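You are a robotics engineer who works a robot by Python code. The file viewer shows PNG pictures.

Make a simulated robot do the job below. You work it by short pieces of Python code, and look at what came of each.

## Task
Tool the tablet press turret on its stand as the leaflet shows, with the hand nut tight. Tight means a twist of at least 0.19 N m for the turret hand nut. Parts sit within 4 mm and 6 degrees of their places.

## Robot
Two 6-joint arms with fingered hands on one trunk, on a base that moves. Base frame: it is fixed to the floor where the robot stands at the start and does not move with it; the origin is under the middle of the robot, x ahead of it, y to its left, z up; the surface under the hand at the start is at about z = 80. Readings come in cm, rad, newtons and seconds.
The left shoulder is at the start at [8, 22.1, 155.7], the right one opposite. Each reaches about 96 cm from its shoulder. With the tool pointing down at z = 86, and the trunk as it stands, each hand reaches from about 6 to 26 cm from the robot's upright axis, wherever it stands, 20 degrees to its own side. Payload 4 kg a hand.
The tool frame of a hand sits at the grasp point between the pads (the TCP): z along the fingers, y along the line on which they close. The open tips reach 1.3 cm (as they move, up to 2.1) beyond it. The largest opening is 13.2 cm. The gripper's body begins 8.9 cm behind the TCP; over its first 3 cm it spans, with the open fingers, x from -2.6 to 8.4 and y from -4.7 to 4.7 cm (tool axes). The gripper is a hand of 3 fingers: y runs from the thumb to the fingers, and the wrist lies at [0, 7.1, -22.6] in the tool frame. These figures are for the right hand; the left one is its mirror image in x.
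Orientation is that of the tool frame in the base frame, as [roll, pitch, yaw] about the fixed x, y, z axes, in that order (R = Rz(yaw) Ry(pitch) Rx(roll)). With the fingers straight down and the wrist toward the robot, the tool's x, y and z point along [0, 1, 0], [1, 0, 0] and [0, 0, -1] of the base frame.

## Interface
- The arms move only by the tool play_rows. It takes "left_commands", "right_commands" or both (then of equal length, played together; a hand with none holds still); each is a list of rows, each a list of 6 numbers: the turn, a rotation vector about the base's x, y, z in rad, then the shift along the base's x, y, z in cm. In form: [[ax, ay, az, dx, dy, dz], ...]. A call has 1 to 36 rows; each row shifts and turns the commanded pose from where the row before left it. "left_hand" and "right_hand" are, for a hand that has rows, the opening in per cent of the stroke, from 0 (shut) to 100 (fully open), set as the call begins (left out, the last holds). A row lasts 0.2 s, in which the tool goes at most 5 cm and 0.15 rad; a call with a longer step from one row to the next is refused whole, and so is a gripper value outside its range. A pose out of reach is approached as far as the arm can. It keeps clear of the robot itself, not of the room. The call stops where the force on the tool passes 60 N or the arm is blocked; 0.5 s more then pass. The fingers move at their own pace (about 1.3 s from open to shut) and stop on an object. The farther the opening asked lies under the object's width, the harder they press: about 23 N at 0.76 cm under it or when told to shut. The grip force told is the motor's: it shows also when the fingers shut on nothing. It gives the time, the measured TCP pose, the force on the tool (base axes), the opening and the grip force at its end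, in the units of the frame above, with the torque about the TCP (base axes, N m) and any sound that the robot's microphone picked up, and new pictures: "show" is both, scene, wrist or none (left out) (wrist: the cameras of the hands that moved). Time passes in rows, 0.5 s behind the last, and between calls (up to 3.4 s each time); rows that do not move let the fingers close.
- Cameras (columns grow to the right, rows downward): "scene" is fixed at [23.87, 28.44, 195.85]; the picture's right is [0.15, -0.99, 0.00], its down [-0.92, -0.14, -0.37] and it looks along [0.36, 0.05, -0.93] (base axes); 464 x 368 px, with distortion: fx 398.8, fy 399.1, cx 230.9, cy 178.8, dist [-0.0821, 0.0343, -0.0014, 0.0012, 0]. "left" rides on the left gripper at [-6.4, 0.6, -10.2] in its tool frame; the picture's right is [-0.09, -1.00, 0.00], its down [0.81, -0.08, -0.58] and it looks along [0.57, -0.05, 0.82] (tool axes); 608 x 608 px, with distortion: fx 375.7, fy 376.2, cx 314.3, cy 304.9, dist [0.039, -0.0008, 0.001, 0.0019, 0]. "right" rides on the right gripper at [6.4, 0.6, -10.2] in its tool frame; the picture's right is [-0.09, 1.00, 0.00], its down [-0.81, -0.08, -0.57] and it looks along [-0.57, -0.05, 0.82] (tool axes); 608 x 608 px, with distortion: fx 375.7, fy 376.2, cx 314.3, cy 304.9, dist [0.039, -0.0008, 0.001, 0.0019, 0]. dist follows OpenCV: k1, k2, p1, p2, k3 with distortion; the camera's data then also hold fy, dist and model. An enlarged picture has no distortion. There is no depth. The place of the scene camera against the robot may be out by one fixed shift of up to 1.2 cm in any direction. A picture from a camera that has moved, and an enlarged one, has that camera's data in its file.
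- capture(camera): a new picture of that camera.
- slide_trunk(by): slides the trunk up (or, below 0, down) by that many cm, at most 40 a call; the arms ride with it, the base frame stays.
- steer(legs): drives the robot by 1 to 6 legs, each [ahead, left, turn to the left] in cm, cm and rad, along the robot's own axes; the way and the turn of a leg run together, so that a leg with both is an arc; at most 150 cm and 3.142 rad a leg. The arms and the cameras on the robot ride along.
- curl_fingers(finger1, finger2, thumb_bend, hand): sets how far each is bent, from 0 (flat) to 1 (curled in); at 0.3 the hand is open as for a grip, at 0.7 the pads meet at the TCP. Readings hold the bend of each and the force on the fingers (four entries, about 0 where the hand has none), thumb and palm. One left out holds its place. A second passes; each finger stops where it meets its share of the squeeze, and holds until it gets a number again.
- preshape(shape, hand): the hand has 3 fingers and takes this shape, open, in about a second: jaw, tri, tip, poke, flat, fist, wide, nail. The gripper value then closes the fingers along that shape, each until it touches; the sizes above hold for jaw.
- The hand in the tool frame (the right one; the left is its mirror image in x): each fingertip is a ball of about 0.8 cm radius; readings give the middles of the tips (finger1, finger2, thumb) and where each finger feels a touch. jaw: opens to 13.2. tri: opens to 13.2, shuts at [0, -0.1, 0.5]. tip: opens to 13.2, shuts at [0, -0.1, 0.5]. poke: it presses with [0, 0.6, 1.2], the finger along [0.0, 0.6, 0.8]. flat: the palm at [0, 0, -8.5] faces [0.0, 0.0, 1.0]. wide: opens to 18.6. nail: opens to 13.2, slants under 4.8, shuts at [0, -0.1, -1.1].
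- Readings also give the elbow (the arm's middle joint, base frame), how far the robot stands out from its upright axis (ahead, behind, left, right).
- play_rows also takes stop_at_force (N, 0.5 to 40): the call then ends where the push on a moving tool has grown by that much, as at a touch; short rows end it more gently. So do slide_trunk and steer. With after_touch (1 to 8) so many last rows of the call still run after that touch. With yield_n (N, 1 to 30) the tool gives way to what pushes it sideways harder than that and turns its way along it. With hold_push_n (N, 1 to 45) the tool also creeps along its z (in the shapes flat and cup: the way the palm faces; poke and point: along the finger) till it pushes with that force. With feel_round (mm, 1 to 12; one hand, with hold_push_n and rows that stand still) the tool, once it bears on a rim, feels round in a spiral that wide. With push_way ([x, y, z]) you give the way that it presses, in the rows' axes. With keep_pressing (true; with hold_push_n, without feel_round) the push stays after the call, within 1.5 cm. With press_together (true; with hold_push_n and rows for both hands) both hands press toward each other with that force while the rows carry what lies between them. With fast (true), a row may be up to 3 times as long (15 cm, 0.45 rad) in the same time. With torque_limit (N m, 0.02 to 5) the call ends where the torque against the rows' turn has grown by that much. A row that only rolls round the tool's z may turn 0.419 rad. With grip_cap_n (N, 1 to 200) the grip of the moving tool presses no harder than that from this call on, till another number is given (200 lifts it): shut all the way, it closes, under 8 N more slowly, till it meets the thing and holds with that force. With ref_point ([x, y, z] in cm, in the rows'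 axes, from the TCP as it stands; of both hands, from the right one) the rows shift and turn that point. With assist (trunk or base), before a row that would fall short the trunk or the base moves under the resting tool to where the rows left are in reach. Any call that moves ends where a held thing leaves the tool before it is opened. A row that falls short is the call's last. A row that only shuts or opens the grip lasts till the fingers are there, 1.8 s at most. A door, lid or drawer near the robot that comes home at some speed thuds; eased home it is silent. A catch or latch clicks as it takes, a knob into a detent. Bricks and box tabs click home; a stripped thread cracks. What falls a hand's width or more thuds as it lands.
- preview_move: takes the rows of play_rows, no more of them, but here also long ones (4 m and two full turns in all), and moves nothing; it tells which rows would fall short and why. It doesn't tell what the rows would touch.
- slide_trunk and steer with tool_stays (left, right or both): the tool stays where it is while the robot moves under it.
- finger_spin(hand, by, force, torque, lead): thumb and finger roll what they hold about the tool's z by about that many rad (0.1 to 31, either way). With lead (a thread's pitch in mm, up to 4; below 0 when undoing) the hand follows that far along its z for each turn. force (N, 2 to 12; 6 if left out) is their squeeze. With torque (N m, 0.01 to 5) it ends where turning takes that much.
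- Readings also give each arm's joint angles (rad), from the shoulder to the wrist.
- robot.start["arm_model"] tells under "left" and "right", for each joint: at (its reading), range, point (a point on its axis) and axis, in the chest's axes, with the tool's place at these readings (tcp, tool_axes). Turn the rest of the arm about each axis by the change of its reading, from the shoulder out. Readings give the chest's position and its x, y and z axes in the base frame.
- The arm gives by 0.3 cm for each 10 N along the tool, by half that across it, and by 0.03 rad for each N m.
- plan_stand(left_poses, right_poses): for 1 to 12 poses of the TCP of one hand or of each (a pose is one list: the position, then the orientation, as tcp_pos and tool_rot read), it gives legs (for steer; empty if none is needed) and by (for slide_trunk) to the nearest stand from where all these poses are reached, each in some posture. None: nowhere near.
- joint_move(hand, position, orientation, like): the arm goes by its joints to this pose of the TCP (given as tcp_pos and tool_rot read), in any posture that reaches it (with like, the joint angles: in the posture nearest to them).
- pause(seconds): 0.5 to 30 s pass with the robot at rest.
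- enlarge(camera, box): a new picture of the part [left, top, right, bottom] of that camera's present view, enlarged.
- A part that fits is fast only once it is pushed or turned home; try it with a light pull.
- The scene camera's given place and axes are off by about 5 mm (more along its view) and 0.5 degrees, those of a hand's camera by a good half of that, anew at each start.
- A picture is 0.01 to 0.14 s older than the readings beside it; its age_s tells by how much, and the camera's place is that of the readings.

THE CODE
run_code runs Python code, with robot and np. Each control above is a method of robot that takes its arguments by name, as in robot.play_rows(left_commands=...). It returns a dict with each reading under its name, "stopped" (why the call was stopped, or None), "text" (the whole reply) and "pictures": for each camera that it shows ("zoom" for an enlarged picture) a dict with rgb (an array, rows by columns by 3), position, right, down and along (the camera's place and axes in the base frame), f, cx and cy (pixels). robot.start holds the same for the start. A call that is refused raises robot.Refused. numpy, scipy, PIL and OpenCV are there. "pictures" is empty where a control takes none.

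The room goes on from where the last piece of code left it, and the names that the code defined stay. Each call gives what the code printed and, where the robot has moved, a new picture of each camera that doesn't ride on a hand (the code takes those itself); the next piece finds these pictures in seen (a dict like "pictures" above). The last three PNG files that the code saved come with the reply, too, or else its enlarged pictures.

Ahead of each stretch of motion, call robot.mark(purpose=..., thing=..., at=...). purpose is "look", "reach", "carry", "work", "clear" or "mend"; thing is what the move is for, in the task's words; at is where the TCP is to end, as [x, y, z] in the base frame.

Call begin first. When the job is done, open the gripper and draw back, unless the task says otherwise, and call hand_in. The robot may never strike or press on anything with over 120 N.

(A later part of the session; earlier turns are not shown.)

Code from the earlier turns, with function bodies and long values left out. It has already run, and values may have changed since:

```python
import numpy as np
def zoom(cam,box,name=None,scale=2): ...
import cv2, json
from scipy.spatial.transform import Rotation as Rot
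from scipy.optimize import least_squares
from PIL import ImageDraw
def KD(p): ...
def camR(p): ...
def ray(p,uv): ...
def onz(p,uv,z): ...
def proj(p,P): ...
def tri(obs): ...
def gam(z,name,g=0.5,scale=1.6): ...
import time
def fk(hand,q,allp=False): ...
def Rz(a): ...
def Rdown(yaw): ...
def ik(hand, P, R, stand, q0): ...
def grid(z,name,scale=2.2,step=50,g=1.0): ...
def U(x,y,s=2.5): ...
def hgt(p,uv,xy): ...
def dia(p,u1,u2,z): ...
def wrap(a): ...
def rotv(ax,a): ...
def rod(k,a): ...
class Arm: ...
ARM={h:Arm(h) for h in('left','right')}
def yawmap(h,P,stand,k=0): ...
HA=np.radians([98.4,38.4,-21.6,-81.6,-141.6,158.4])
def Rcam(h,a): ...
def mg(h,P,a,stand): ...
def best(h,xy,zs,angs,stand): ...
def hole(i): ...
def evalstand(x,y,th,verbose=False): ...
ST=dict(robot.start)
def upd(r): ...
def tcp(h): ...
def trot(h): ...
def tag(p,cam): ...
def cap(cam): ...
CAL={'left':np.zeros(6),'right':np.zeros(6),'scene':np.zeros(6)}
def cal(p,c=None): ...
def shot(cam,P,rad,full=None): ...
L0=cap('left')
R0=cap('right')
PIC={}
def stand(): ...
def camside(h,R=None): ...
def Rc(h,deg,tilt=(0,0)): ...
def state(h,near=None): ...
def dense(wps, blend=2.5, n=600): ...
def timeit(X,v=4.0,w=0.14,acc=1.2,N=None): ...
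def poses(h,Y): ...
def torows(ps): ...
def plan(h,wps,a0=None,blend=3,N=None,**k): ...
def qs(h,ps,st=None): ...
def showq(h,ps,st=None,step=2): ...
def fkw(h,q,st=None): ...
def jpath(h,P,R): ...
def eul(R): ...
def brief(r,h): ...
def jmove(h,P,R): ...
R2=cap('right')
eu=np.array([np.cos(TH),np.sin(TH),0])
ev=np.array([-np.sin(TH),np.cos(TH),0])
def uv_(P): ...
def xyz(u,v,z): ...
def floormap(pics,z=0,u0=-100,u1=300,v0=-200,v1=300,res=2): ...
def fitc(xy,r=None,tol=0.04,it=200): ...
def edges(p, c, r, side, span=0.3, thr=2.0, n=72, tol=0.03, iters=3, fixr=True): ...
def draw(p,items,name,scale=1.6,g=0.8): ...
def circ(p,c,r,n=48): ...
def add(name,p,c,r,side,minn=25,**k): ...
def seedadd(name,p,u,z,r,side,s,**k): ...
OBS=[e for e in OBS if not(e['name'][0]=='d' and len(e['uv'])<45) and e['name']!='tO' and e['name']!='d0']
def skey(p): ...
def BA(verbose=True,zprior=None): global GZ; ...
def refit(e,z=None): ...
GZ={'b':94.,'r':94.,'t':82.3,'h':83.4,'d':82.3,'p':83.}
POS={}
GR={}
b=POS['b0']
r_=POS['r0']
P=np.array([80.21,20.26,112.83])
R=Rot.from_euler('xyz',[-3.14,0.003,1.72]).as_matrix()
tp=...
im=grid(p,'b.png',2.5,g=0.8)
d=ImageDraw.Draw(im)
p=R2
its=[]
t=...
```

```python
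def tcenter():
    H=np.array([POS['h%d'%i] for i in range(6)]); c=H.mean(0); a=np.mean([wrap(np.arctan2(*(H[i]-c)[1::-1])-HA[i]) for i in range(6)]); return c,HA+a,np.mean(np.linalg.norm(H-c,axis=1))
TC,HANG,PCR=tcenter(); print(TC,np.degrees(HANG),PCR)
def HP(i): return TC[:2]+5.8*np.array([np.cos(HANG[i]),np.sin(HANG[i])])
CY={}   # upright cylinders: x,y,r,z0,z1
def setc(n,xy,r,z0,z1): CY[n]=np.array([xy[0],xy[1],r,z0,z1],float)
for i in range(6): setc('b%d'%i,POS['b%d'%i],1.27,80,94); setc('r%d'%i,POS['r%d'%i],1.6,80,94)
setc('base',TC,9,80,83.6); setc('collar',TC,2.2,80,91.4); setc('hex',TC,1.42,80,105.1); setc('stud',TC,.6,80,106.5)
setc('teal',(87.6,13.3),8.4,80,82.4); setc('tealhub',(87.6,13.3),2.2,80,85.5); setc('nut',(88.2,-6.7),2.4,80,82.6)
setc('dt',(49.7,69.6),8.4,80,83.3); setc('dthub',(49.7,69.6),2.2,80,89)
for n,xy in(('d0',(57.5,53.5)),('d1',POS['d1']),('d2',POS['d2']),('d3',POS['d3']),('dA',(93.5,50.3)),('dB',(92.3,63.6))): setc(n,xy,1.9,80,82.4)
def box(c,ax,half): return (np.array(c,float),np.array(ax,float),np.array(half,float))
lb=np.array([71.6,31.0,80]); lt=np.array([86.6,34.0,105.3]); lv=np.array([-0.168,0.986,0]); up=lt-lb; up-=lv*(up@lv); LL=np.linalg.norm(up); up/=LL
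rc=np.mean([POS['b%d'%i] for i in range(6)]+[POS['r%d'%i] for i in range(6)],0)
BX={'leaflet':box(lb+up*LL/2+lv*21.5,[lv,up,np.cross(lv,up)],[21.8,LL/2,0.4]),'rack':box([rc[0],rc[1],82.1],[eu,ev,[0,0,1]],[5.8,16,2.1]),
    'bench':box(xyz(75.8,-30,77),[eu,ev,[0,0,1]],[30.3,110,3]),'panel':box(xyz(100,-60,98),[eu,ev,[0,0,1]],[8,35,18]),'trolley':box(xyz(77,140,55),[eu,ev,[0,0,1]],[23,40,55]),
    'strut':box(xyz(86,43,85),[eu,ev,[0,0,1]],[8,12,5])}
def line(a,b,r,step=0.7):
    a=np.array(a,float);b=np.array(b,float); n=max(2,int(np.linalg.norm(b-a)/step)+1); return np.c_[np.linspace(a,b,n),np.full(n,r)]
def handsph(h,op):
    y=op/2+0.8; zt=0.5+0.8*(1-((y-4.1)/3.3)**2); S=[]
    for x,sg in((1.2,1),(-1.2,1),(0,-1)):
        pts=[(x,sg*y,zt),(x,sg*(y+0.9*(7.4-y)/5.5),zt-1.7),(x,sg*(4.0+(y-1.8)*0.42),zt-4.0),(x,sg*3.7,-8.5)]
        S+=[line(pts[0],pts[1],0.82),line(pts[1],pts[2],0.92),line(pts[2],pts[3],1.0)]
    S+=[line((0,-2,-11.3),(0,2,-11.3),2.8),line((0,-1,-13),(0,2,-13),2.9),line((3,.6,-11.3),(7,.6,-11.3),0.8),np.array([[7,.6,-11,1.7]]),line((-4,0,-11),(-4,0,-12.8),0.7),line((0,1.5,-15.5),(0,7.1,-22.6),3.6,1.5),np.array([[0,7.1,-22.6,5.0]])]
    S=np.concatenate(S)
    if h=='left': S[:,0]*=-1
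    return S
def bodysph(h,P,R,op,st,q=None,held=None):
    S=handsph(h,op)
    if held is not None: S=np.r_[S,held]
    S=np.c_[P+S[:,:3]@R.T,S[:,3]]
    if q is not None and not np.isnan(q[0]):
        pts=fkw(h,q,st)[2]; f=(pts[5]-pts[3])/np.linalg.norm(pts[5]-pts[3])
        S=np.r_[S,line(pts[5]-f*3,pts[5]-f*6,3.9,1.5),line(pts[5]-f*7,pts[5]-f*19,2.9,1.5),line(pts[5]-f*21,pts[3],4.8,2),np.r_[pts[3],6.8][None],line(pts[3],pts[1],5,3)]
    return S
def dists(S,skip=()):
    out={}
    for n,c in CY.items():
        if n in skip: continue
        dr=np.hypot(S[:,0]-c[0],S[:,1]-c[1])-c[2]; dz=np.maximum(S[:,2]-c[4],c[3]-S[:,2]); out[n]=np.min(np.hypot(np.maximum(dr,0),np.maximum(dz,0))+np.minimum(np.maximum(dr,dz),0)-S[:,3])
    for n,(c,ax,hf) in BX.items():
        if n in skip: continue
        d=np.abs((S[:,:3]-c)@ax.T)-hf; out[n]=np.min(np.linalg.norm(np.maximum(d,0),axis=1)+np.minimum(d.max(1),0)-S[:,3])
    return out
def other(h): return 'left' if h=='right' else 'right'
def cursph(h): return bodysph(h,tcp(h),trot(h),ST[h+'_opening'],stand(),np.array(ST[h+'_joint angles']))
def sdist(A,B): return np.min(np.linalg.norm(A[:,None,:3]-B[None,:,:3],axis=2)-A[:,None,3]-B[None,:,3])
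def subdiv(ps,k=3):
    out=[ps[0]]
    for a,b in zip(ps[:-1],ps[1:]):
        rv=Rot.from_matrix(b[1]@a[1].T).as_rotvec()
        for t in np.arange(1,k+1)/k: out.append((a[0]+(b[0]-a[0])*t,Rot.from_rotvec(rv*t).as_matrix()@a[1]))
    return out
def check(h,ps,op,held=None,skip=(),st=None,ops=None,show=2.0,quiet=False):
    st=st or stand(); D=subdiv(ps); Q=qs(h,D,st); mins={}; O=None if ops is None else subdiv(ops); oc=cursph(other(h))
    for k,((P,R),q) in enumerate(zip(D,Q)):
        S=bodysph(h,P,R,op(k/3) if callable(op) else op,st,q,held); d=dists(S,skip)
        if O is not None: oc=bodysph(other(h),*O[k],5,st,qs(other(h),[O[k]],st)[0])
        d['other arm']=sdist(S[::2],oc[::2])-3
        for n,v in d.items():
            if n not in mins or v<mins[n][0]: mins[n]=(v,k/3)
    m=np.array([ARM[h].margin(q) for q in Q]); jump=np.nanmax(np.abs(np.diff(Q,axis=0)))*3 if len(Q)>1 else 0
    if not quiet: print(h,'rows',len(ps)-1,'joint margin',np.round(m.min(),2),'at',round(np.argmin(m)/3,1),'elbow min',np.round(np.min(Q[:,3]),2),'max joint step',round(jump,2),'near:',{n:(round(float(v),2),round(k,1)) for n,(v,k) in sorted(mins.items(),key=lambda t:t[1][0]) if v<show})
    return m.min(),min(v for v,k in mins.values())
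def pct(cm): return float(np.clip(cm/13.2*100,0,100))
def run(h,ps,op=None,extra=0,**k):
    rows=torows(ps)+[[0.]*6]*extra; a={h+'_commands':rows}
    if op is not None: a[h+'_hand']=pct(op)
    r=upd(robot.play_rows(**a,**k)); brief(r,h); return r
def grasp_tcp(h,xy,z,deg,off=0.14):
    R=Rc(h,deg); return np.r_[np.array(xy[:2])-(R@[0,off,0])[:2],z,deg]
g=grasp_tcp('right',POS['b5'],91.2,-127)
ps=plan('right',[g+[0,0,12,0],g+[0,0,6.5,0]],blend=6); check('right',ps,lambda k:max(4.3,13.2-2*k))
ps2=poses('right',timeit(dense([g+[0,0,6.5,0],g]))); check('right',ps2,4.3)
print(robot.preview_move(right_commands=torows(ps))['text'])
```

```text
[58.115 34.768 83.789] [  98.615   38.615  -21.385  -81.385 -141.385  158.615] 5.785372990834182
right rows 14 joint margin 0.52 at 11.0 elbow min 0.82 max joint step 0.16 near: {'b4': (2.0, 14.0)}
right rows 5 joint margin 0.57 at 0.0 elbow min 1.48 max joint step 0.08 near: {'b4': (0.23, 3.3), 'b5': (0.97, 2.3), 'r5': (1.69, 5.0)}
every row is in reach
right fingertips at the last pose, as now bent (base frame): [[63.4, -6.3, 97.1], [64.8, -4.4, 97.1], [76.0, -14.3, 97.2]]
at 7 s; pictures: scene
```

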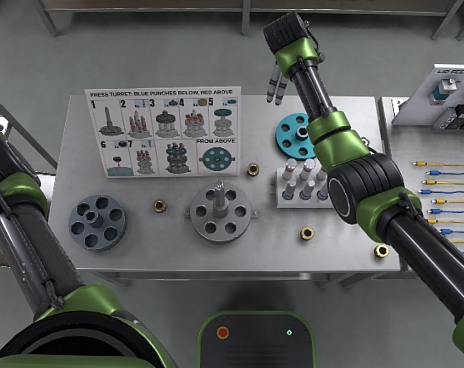

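```python
g=grasp_tcp('right',POS['b5'],91.2,-117)
ps=plan('right',[g+[0,0,12,0],g+[0,0,6.5,0]],blend=6); check('right',ps,lambda k:max(4.3,13.2-2*k))
check('right',poses('right',timeit(dense([g+[0,0,6.5,0],g]))),4.3)
robot.mark(purpose='reach',thing='blue lower punch',at=list(g[:3]))
r=run('right',ps,op=4.3); print(g,r['right_fingertips'])
R3=cap('right'); grid(R3,'a.png',1.6,g=0.8)
```

```text
right rows 14 joint margin 0.34 at 11.0 elbow min 0.82 max joint step 0.16 near: {}
right rows 5 joint margin 0.37 at 0.0 elbow min 1.5 max joint step 0.08 near: {'b4': (0.86, 3.0), 'r5': (0.89, 5.0), 'b5': (0.97, 2.3)}
t 10.5 stop None right tcp [69.95, -9.73, 97.8] cam -116.8 z-axis [-0.001  0.001 -1.   ] F [0.7, 0.0, -0.5] T [0.02, 0.0, -0.02] open 4.29 grip 0.1 q [0.157, 0.051, 0.0, 1.696, -0.319, -1.124, -2.635] chest 155.3
  >> right joints allow a turn about the tool's z of: [1.571, -0.175]
[  70.019   -9.877   91.2   -117.   ] [[1.15, 2.84, 0.44], [-1.15, 2.86, 0.46], [-0.02, -3.03, 0.41]]
at 11 s; pictures: scene, a.png
```

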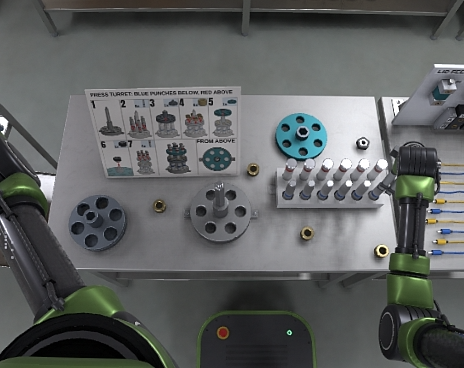

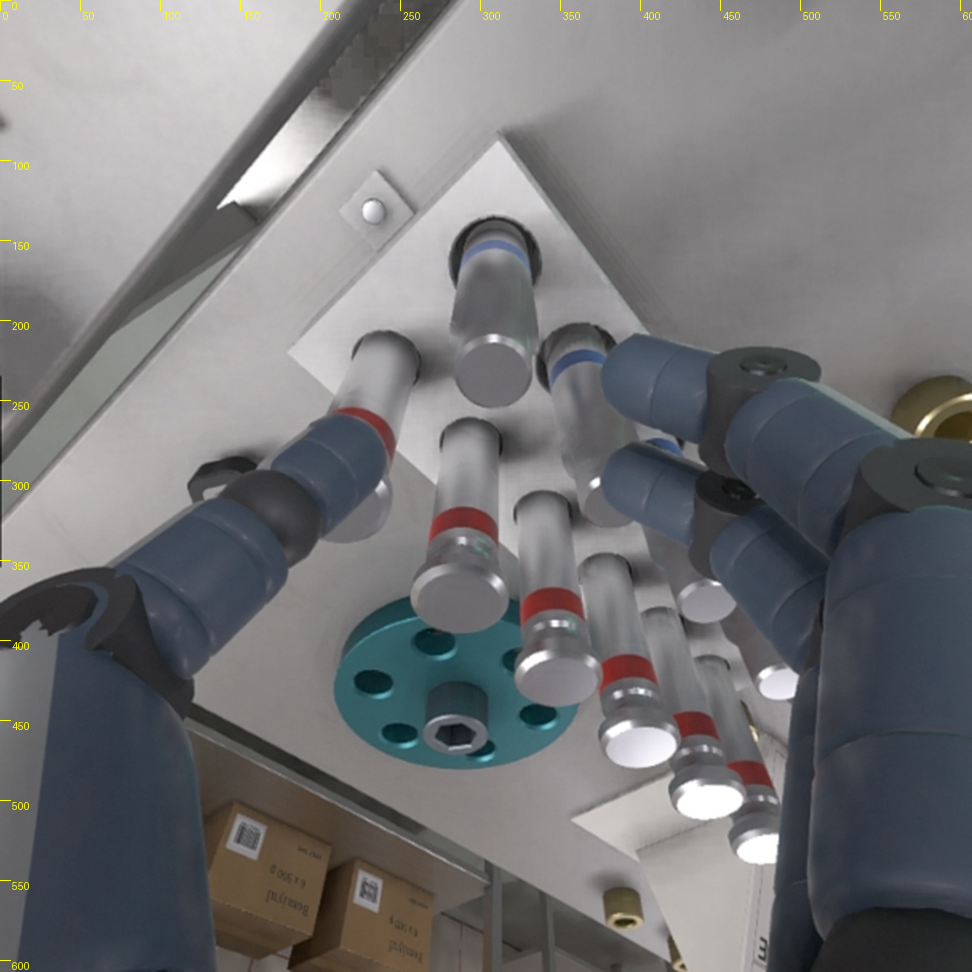

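```python
def toolpt(p,uv,x):
    q=cal(p); d=p['Rt'].T@ray(q,uv)[0]; o=p['Rt'].T@(q['position']-p['tcp']); return o+d*(x-o[0])/d[0]
for n,u,x in[('f1 distal',(762,367),2.1),('f1 mid',(945,472),2.2),('f2 distal',(735,487),-0.3),('thumb mid',(35,610),1.0),('thumb distal',(270,510),0.3)]: print(n,toolpt(R3,U(*u,1.6),x))
print('open:',[toolpt(R2,U(*u,1.8),x) for u,x in[((1075,405),2.1),((20,690),1.0)]])
PIC['r3_a']=tag(zoom('right',[230,120,400,330]),'right'); PIC['r3_b']=tag(zoom('right',[200,330,500,560]),'right')
it=[add('b5',PIC['r3_a'],POS['b5'],GR['b'],-1)]
for n in('r4','r3','r2','r1'): it.append(add(n,PIC['r3_b'],POS[n],GR['r'],-1,tol=0.04))
for n in('t0','t4','t5','t2','t3'): it.append(add(n,PIC['r3_b'],POS[n],GR['t'],1,span=0.5,tol=0.06,minn=45))
draw(PIC['r3_a'],it[:1],'a.png');draw(PIC['r3_b'],it[1:],'b.png')
import inspect
def BA(verbose=True,zprior=None,sts_show=4):
    names=sorted({e['name'] for e in OBS}); groups=sorted({n[0] for n in names}); sts=[]
    for e in OBS:
        k=skey(e['pic'])
        if k and k not in sts: sts.append(k)
    cams=['scene','left','right']; x0=[]; ix={}
    def put(k,v): ix[k]=slice(len(x0),len(x0)+len(v)); x0.extend(v)
    for c in cams: put(c,CAL[c])
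    for n in names: put(('n',n),POS.get(n,next(e['c'] for e in OBS if e['name']==n))[:2])
    for g in groups: put(('z',g),[GZ[g]]); put(('r',g),[GR.get(g,next(e['r'] for e in OBS if e['name'][0]==g))])
    for s in sts: put(s,SC.get(s,np.zeros(6)))
    x0=np.array(x0,float); pre=[]
    for e in OBS:
        p=e['pic']; K,D=KD(p); uv=e['uv'][::4]; n=cv2.undistortPoints(uv.reshape(-1,1,2),K,D).reshape(-1,2); pre.append((e,np.c_[n,np.ones(len(n))],camR(p),skey(p),np.array(p['position']),p['f']))
    def res(x,det=False):
        out=[]; RC={c:Rot.from_rotvec(x[ix[c]][3:]).as_matrix() for c in cams}; RS={s:Rot.from_rotvec(x[ix[s]][3:]).as_matrix() for s in sts}
        for e,n,R,s,pos,f in pre:
            p=e['pic']; c=x[ix[p['cam']]]; R=RC[p['cam']]@R; o=pos+(c[:3] if s is None else p['Rt']@c[:3])
            if s: R=R@RS[s]; o=o+x[ix[s]][:3]
            g=e['name'][0]; d=n@R; t=(x[ix['z',g]][0]-o[2])/d[:,2]; P=o[:2]+d[:,:2]*t[:,None]
            rr=np.linalg.norm(P-x[ix['n',e['name']]],axis=1)-x[ix['r',g]][0]; m=rr.mean()
            out.append(np.r_[(rr-m)/(0.05 if s is None else max(0.035,t.mean()*0.001)),m/0.02])
        if det: return out
        pr=[(x[ix['scene']]-[0.7,-1.3,0,0,0,0])/[1,1,1,.009,.009,.009],x[ix['left']]/[.25,.25,.25,.005,.005,.005],x[ix['right']]/[.25,.25,.25,.005,.005,.005]]
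        pr+=[x[ix[s]]/([.4,.4,.06,.002,.002,.005] if s in PRE else [.05,.05,.05,.002,.002,.002]) for s in sts]
        for g,(z,sg) in (zprior or ZP).items(): pr.append((x[ix['z',g]]-z)/sg)
        return np.concatenate(out+pr)
    s=least_squares(res,x0,method='lm',max_nfev=6*len(x0)); x=s.x; sd=np.sqrt(np.diag(np.linalg.pinv(s.jac.T@s.jac)))
    for c in cams: CAL[c]=x[ix[c]].copy()
    for k in sts: SC[k]=x[ix[k]].copy()
    for g in groups: GZ[g]=x[ix['z',g]][0]; GR[g]=x[ix['r',g]][0]
    for n in names: POS[n]=np.r_[x[ix['n',n]],GZ[n[0]]]
    if verbose:
        for c in cams: print(c,np.round(CAL[c][:3],2),np.round(CAL[c][3:]*1000,1),'sd',np.round(sd[ix[c]][:3],2),np.round(sd[ix[c]][3:]*1000,1))
        for g in groups: print(g,'z',round(GZ[g],2),'sd',np.round(sd[ix['z',g]],2),'r',round(GR[g],3),[(n,*np.round(POS[n][:2],2).tolist()) for n in names if n[0]==g],'sd',np.round(sd[ix['n',[n for n in names if n[0]==g][0]]],2))
        for k in sts[-sts_show:]: print(k[0],np.array(k[1:]),np.round(x[ix[k]][:3],2),np.round(x[ix[k]][3:]*1000,1))
        rr=res(x,True); w=sorted([(round(float(np.sqrt(np.mean(a**2))),2),e['name'],e['pic']['cam']) for a,e in zip(rr,OBS)],reverse=True)[:3]; print('rms',np.sqrt(np.mean(np.concatenate(rr)**2)),w)
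SC={}; ZP={}; PRE={skey(R0),skey(L0)}
t=time.time();BA();print(time.time()-t)
```

```text
f1 distal [ 2.1    4.259 -1.215]
f1 mid [ 2.2    5.022 -4.391]
f2 distal [-0.3    4.237 -0.969]
thumb mid [ 1.    -5.872 -4.236]
thumb distal [ 0.3   -3.949 -1.42 ]
open: [array([ 2.1  ,  6.715, -1.823]), array([ 1.   , -5.676, -4.342])]
b5 right [69.98 -9.85 94.04] 0.87 51
r4 right [75.13 -3.85 94.02] 1.352 54
r3 right [74.35  1.26 94.02] 1.341 66
r2 right [73.56  6.37 94.02] 1.345 72
r1 right [72.79 11.48 94.02] 1.351 67
t0 right [93.41 14.1  82.38] 1.495 55
t4 right [85.74  7.72 82.38] 1.485 62
t5 right [91.41  8.69 82.38] 1.496 57
t2 right [84.   17.55 82.38] 1.494 59
t3 --
scene [ 0.5  -0.84  0.41] [-1.9 -7.7  7.4] sd [0.19 0.23 0.33] [1.3 1.7 2.3]
left [-0. -0.  0.] [ 0. -0.  0.] sd [0.25 0.25 0.25] [5. 5. 5.]
right [-0.3   0.1   0.03] [-4.4 -3.1 -1.4] sd [0.08 0.07 0.24] [1.6 2.2 2.1]
b z 94.3 sd [0.25] r 0.851 [('b0', 66.12, 15.77), ('b1', 66.9, 10.62), ('b2', 67.67, 5.49), ('b3', 68.46, 0.37), ('b4', 69.24, -4.76), ('b5', 70.01, -9.88)] sd [0.06 0.06]
d z 82.77 sd [0.27] r 1.739 [('d1', 73.7, 27.07), ('d2', 55.96, 8.61), ('d3', 53.9, -13.56)] sd [0.07 0.07]
h z 83.98 sd [0.27] r 1.827 [('h0', 57.34, 40.47), ('h1', 62.74, 38.36), ('h2', 63.6, 32.63), ('h3', 59.08, 29.03), ('h4', 53.68, 31.14), ('h5', 52.81, 36.86)] sd [0.11 0.11]
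r z 94.29 sd [0.25] r 1.348 [('r0', 72.05, 16.66), ('r1', 72.82, 11.53), ('r2', 73.6, 6.39), ('r3', 74.38, 1.26), ('r4', 75.16, -3.87), ('r5', 75.94, -8.99)] sd [0.05 0.05]
t z 82.61 sd [0.27] r 1.504 [('t0', 93.46, 14.19), ('t1', 89.75, 18.63), ('t2', 84.05, 17.64), ('t3', 82.06, 12.21), ('t4', 85.77, 7.77), ('t5', 91.47, 8.75)] sd [0.07 0.06]
right [ 68.1  -4.1 112.8] [ 0.17 -0.03 -0.02] [-0.4  0.3  1.3]
right [ 80.2  20.3 112.8] [-0.   -0.01  0.  ] [0.4 0.1 1.2]
right [ 88.   22.9 111.1] [ 0.   -0.    0.02] [ 0.  -0.1 -0.9]
right [70.  -9.7 97.8] [-0.    0.01 -0.01] [ 0.5 -0.4 -0.6]
rms 0.2301458594345122 [(0.59, 't4', 'right'), (0.56, 't5', 'right'), (0.51, 'b5', 'right')]
2.7044832706451416
at 11 s; pictures: a.png, b.png
```

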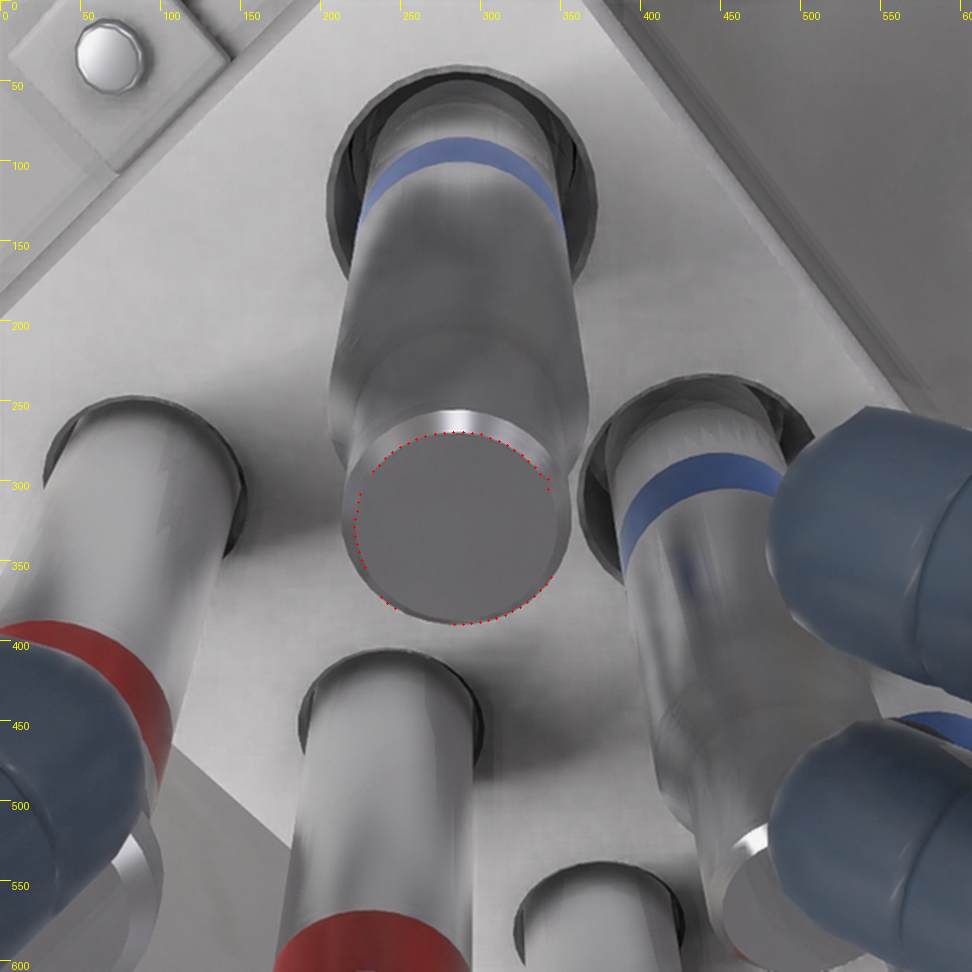

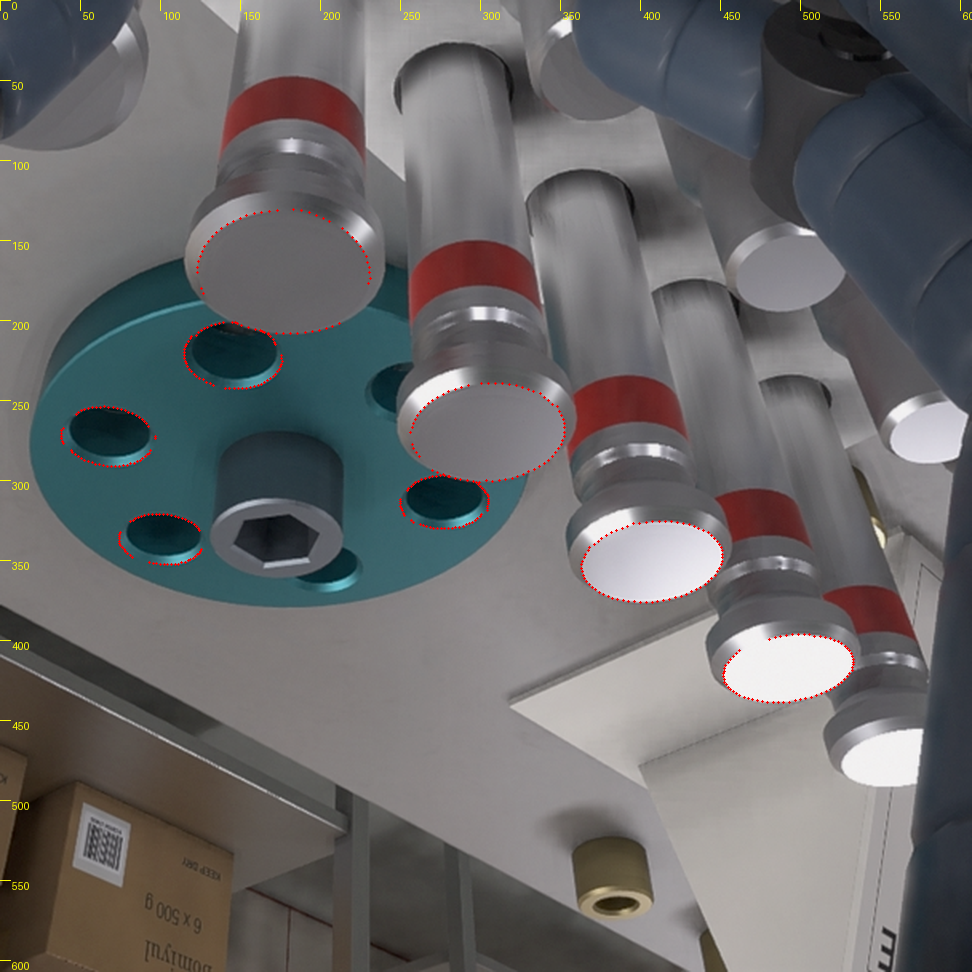

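```python
def handsph(h,op):
    y=op/2+0.8; K=[0.8,2.85,7.4]; S=[]
    for x,sg in((1.2,1),(-1.2,1),(0,-1)):
        pts=[(x,sg*y,0.45),(x,sg*np.interp(y,K,[2.7,4.2,6.7]),np.interp(y,K,[-.6,-1.2,-1.8])),(x,sg*np.interp(y,K,[5.0,5.5,5.7]),-4.3),(x,sg*3.7,-8.5)]
        S+=[line(pts[0],pts[1],0.82),line(pts[1],pts[2],0.92),line(pts[2],pts[3],1.0)]
    S+=[line((0,-2,-11.3),(0,2,-11.3),2.8),line((0,-1,-13),(0,2,-13),2.9),line((3,.6,-11.3),(7,.6,-11.3),0.8),np.array([[7,.6,-11,1.7]]),line((-4,0,-11),(-4,0,-12.8),0.7),line((0,1.5,-15.5),(0,7.1,-22.6),3.6,1.5),np.array([[0,7.1,-22.6,5.0]])]
    S=np.concatenate(S)
    if h=='left': S[:,0]*=-1
    return S
def refresh():
    global TC,HANG
    TC,HANG,_=tcenter()
    for n in('base','collar','hex','stud'): CY[n][:2]=TC[:2]
for i in range(6): setc('b%d'%i,POS['b%d'%i],1.27,80,94.3); setc('r%d'%i,POS['r%d'%i],1.6,80,94.3)
refresh(); CY['base'][4]=84;CY['collar'][4]=91.7;CY['hex'][4]=105.4;CY['stud'][4]=106.8
def axis_in_hand(h,r):
    T=np.array(ST[h+'_fingertips']); s=least_squares(lambda x:np.linalg.norm(T[:,:2]-x[:2],axis=1)-x[2],[0,0,r+.8]); return s.x
g=grasp_tcp('right',POS['b5'],91.0,-117,off=0.1)
ps=plan('right',[g+[0,0,4,0],g],v=2.0,acc=0.7); check('right',ps,4.3)
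r=run('right',ps)
r=upd(robot.play_rows(right_commands=[[0]*6],right_hand=0)); brief(r,'right'); print(r['right_fingertips'],r['right_finger forces'],axis_in_hand('right',1.27)); print(r['text'])
R4=cap('right'); grid(R4,'a.png',1.6,g=0.8)
```

```text
right rows 7 joint margin 0.36 at 0.0 elbow min 1.5 max joint step 0.05 near: {'b4': (0.91, 3.3), 'b5': (0.92, 3.3), 'r5': (0.97, 6.0)}
t 12.4 stop None right tcp [70.16, -10.1, 90.83] cam -116.8 z-axis [-0.001  0.001 -1.   ] F [0.1, 0.1, -0.4] T [-0.01, -0.03, 0.01] open 4.29 grip 0.0 q [0.162, 0.063, 0.0, 1.484, -0.356, -0.932, -2.564] chest 155.3
  >> right joints allow a turn about the tool's z of: [2.269, -0.175]
t 14.0 stop None right tcp [70.17, -10.1, 90.79] cam -116.8 z-axis [-0.003  0.002 -1.   ] F [-0.6, -0.2, 0.4] T [0.02, 0.01, -0.02] open 1.75 grip 16.4 q [0.162, 0.063, 0.0, 1.484, -0.356, -0.932, -2.564] chest 155.3
  >> right joints allow a turn about the tool's z of: [2.269, -0.175]
[[1.2, 1.6, 0.49], [-1.24, 1.74, 0.54], [0.0, -1.62, 0.29]] [6.8, 7.9, 0.0, 0.0, 14.2, 0.1] [-0.101  0.251  1.874]
clock: 14.0
left_tcp_pos: [54.34, 89.57, 112.86]
left_tool_rot: [-3.138, 0.005, 1.721]
left_wrist_force: [0.8, 0.6, 0.5]
left_mean force: [-0.12, -0.16, 0.04]
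left_wrist_torque: [0.04, -0.02, 0.02]
left_opening: 13.2
left_grip_force: 0.1
left_shape: jaw
left_bend: [0.3, 0.3, 0.3]
left_finger forces: [0.0, 0.0, 0.0, 0.1, 0.0, 0.1]
left_fingertips: [[-1.19, 7.48, 0.51], [1.18, 7.36, 0.5], [0.04, -7.51, 0.44]]
left_joint angles: [0.728, 1.143, 0.0, 0.318, -0.482, -1.976, -0.803]
left_elbow: [39.71, 64.67, 143.22]
right_tcp_pos: [70.17, -10.1, 90.79]
right_tool_rot: [3.138, 0.0, -2.039]
right_wrist_force: [-0.6, -0.2, 0.4]
right_mean force: [0.11, 0.04, 0.05]
right_wrist_torque: [0.02, 0.01, -0.02]
right_opening: 1.75
right_grip_force: 16.4
right_shape: jaw
right_bend: [0.66, 0.64, 0.65]
right_finger forces: [6.8, 7.9, 0.0, 0.0, 14.2, 0.1]
right_fingertips: [[1.2, 1.6, 0.49], [-1.24, 1.74, 0.54], [0.0, -1.62, 0.29]]
right_touch: [[0.69, 1.17, 0.53], [-0.88, 1.46, 0.55], [0.0, -0.96, 0.35]]
right_joint angles: [0.162, 0.063, 0.0, 1.484, -0.356, -0.932, -2.564]
right_elbow: [29.53, -6.73, 118.23]
right joints allow a turn about the tool's z of: [2.269, -0.175]
trunk travel left (down, up): [-80.7, 3.3]
robot x, y, heading: [12.12, 14.12, 0.149]
stands out: [66.8, 29.0, 73.9, 40.0]
chest position: [12.53, 14.46, 155.3]
chest axes: [[0.9889, 0.1486, -0.0029], [-0.1486, 0.9889, -0.0011], [0.0027, 0.0015, 1.0]]
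at 14 s; pictures: scene, a.png
```

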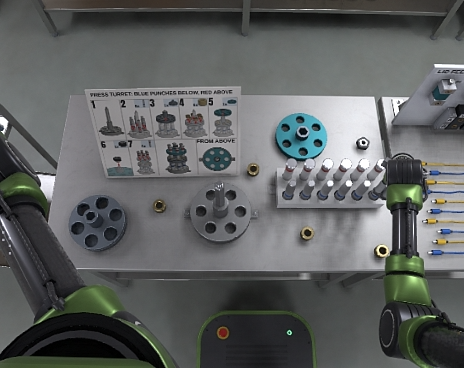

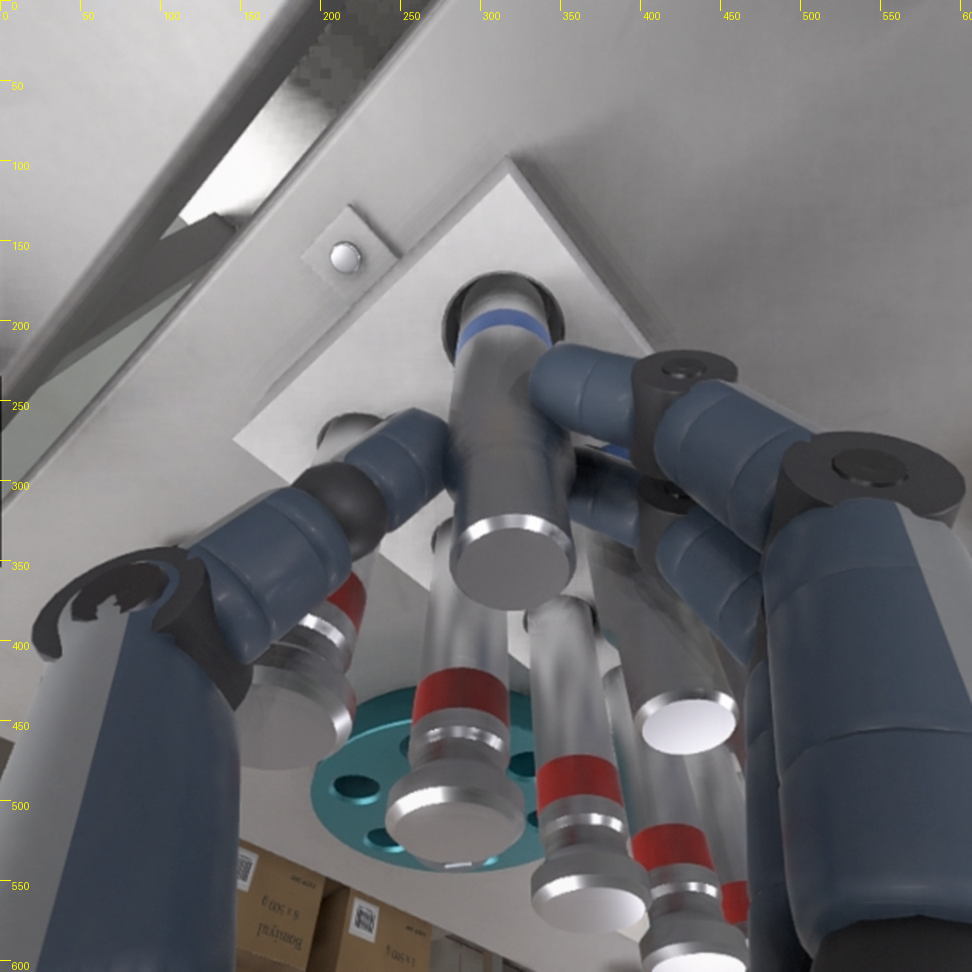

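```python
CMD={'right':np.array([70.17,-10.08,90.86,-116.9,0,0]),'left':None}
def plan(h,wps,blend=3,N=None,**k):
    s=CMD[h].copy() if CMD[h] is not None else state(h,near=wps[0][3])
    Y=timeit(dense([s]+list(wps),blend),N=N,**k); ps=PL(poses(h,Y)); ps.Y=Y; return ps
class PL(list): pass
def run(h,ps,op=None,extra=0,**k):
    rows=torows(ps)+[[0.]*6]*extra; a={h+'_commands':rows}
    if op is not None: a[h+'_hand']=pct(op)
    r=upd(robot.play_rows(**a,**k)); brief(r,h)
    if r['stopped'] or 'short' in r['text']: CMD[h]=state(h,near=ps.Y[-1][3])
    else: CMD[h]=ps.Y[-1].copy(); print('   err',np.round(state(h,near=CMD[h][3])-CMD[h],3))
    return r
def grip(h,op,n=1,**k):
    r=upd(robot.play_rows(**{h+'_commands':[[0.]*6]*n,h+'_hand':pct(op)},**k)); brief(r,h); print('   tips',r[h+'_fingertips'],'ff',r[h+'_finger forces'],'meanF',r.get(h+'_mean force')); return r
def punch_sph(up,ax=(0,0.15)): return np.r_[line((*ax,-up+1),(*ax,13.36-up-1.4),1.27),line((*ax,13.36-up-1.2),(*ax,13.36-up-1.0),1.2)]
CY.pop('b5',None)
g0=CMD['right']; g=grasp_tcp('right',HP(4),95.3,-116.5,off=0.2)
ps=plan('right',[g0[:4]+[0,0,6.2,0],np.r_[xyz(59.5,-14,97.3),-117],np.r_[g[:2]+[0,-3],97,-116.5],g],blend=2.5,v=3.5,acc=0.9)
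held=punch_sph(3.5); check('right',ps,1.8,held=held,skip=('rack','bench'))
print(np.round(ps.Y[:8,:3],2))
pd=poses('right',timeit(dense([g,g-[0,0,4.6,0]]))); check('right',pd,4.0)
robot.mark(purpose='carry',thing='blue lower punch',at=[g[0],g[1],90.7])
r=run('right',ps,extra=2); print(r['right_fingertips'],r['right_finger forces'],r.get('right_mean force'),axis_in_hand('right',1.27))
R5=cap('right'); grid(R5,'a.png',1.6,g=0.8)
```

```text
right rows 19 joint margin 0.39 at 4.0 elbow min 1.39 max joint step 0.11 near: {'hex': (0.76, 19.0), 'b4': (0.93, 0.7), 'r5': (1.06, 0.7), 'base': (1.24, 19.0), 'stud': (1.27, 19.0)}
[[ 70.17 -10.08  90.86]
 [ 70.17 -10.08  91.31]
 [ 70.17 -10.08  92.66]
 [ 70.15 -10.07  94.91]
 [ 68.62  -9.23  97.05]
 [ 65.56  -7.55  97.18]
 [ 62.51  -5.84  97.26]
 [ 60.53  -3.09  97.28]]
right rows 4 joint margin 0.43 at 0.0 elbow min 1.23 max joint step 0.06 near: {'hex': (0.45, 1.3), 'stud': (1.27, 0.0)}
t 18.4 stop None right tcp [53.83, 31.18, 95.15] cam -116.8 z-axis [ 0.001  0.002 -1.   ] F [-0.1, 0.1, -5.2] T [0.01, 0.0, 0.01] open 1.68 grip 23.0 q [-0.888, 0.239, 0.0, 1.384, -0.696, -1.566, -1.651] chest 155.26
  >> right joints allow a turn about the tool's z of: [0.873, -1.222]
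   err [-0.025  0.141 -0.15  -0.326  0.002 -0.001]
[[1.2, 1.6, 0.49], [-1.24, 1.74, 0.54], [-0.08, -1.52, 0.26]] [12.1, 13.0, 0.0, 0.1, 20.6, 0.1] [0.2, 0.46, -4.84] [-0.098  0.31   1.83 ]
at 18 s; pictures: scene, a.png
```

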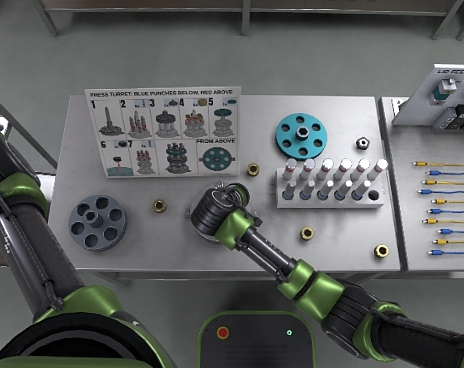

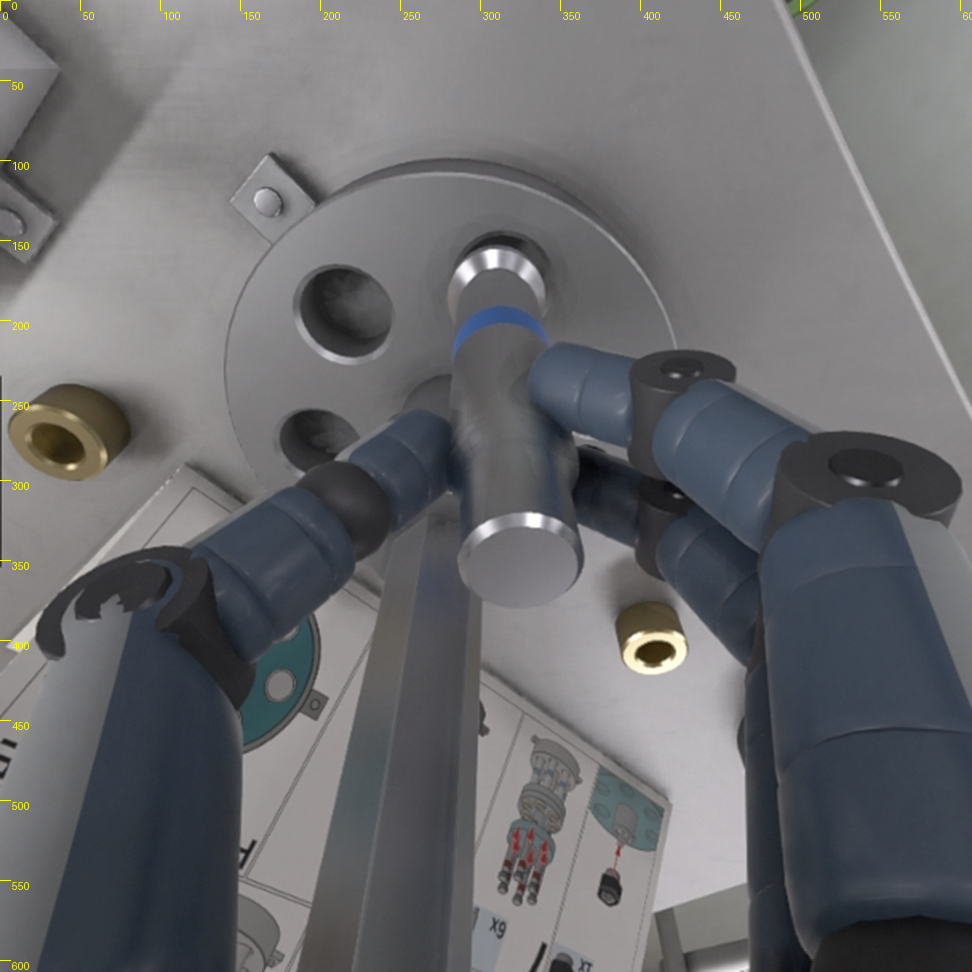

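```python
PIC['r5_a']=tag(zoom('right',[160,110,370,320]),'right'); PIC['r5_b']=tag(zoom('right',[260,125,365,230]),'right'); PIC['r5_c']=tag(zoom('right',[270,295,380,405]),'right')
it=[add('h3',PIC['r5_a'],POS['h3'],GR['h'],1,span=0.35),add('h2',PIC['r5_a'],POS['h2'],GR['h'],1,span=0.35,minn=20)]
PIC['r5_d']=shot('right',POS['d1'],3,R5); add('d1',PIC['r5_d'],POS['d1'],GR['d'],-1)
PIC['r5_e']=shot('right',(57.5,53.5,82.7),3,R5); add('d0',PIC['r5_e'],(57.55,53.4,82.77),GR['d'],-1)
BA(); refresh(); print(TC,np.degrees(HANG))
p=PIC['r5_b']; P=tcp('right'); R=trot('right')
def tp(v): return P+R@np.array(v)
draw(PIC['r5_a'],it,'a.png')
draw(p,[circ(p,np.r_[HP(4),GZ['h']],1.83),circ(p,tp([-0.1,0.3,9.4]),1.59)],'b.png',1.8)
e=edges(PIC['r5_c'],tp([-0.1,0.3,-3.5]),0.85,-1); print('top in hand',R.T@(e['c']-P),e['r']); draw(PIC['r5_c'],[e],'c.png')
print(HP(4),tp([-0.1,0.3,9.4]))
```

```text
h3 right [59.08 29.03 83.98] 1.829 70
h2 right [63.6  32.64 83.98] 1.828 46
d1 right [73.72 27.08 82.77] 1.741 71
d0 right [57.52 53.39 82.77] 1.743 71
scene [ 0.49 -0.86  0.42] [-1.9 -7.6  7.5] sd [0.15 0.18 0.28] [1.3 1.5 1.6]
left [-0. -0. -0.] [ 0. -0.  0.] sd [0.25 0.25 0.25] [5. 5. 5.]
right [-0.3   0.09  0.03] [-4.5 -3.3 -1.3] sd [0.06 0.05 0.24] [1.5 1.6 1.6]
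b z 94.3 sd [0.25] r 0.851 [('b0', 66.12, 15.77), ('b1', 66.9, 10.62), ('b2', 67.67, 5.49), ('b3', 68.46, 0.37), ('b4', 69.24, -4.76), ('b5', 70.02, -9.89)] sd [0.05 0.04]
d z 82.78 sd [0.25] r 1.739 [('d0', 57.51, 53.35), ('d1', 73.69, 27.07), ('d2', 55.96, 8.61), ('d3', 53.9, -13.56)] sd [0.09 0.14]
h z 83.98 sd [0.25] r 1.827 [('h0', 57.33, 40.47), ('h1', 62.73, 38.36), ('h2', 63.59, 32.63), ('h3', 59.07, 29.02), ('h4', 53.68, 31.13), ('h5', 52.81, 36.86)] sd [0.07 0.07]
r z 94.3 sd [0.25] r 1.348 [('r0', 72.04, 16.66), ('r1', 72.82, 11.53), ('r2', 73.6, 6.39), ('r3', 74.38, 1.26), ('r4', 75.16, -3.87), ('r5', 75.95, -9.0)] sd [0.04 0.04]
t z 82.62 sd [0.25] r 1.504 [('t0', 93.46, 14.19), ('t1', 89.75, 18.63), ('t2', 84.05, 17.64), ('t3', 82.06, 12.21), ('t4', 85.77, 7.77), ('t5', 91.47, 8.75)] sd [0.06 0.05]
right [ 80.2  20.3 112.8] [-0.   -0.01  0.01] [0.5 0.1 1.1]
right [ 88.   22.9 111.1] [-0.   -0.    0.03] [-0.1 -0.1 -0.9]
right [70.  -9.7 97.8] [-0.    0.01 -0.01] [ 0.5 -0.3 -0.6]
right [53.8 31.2 95.2] [ 0.   -0.   -0.01] [ 0.1 -0.2  0.1]
rms 0.22484462879153203 [(0.58, 't4', 'right'), (0.56, 't5', 'right'), (0.51, 'b5', 'right')]
[58.201 34.745 83.981] [  98.622   38.622  -21.378  -81.378 -141.378  158.622]
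top in hand [ 0.222  0.344 -3.501] 0.8277492681647444
[53.67  31.124] [53.612 31.423 85.75 ]
at 18 s; pictures: a.png, b.png, c.png
```

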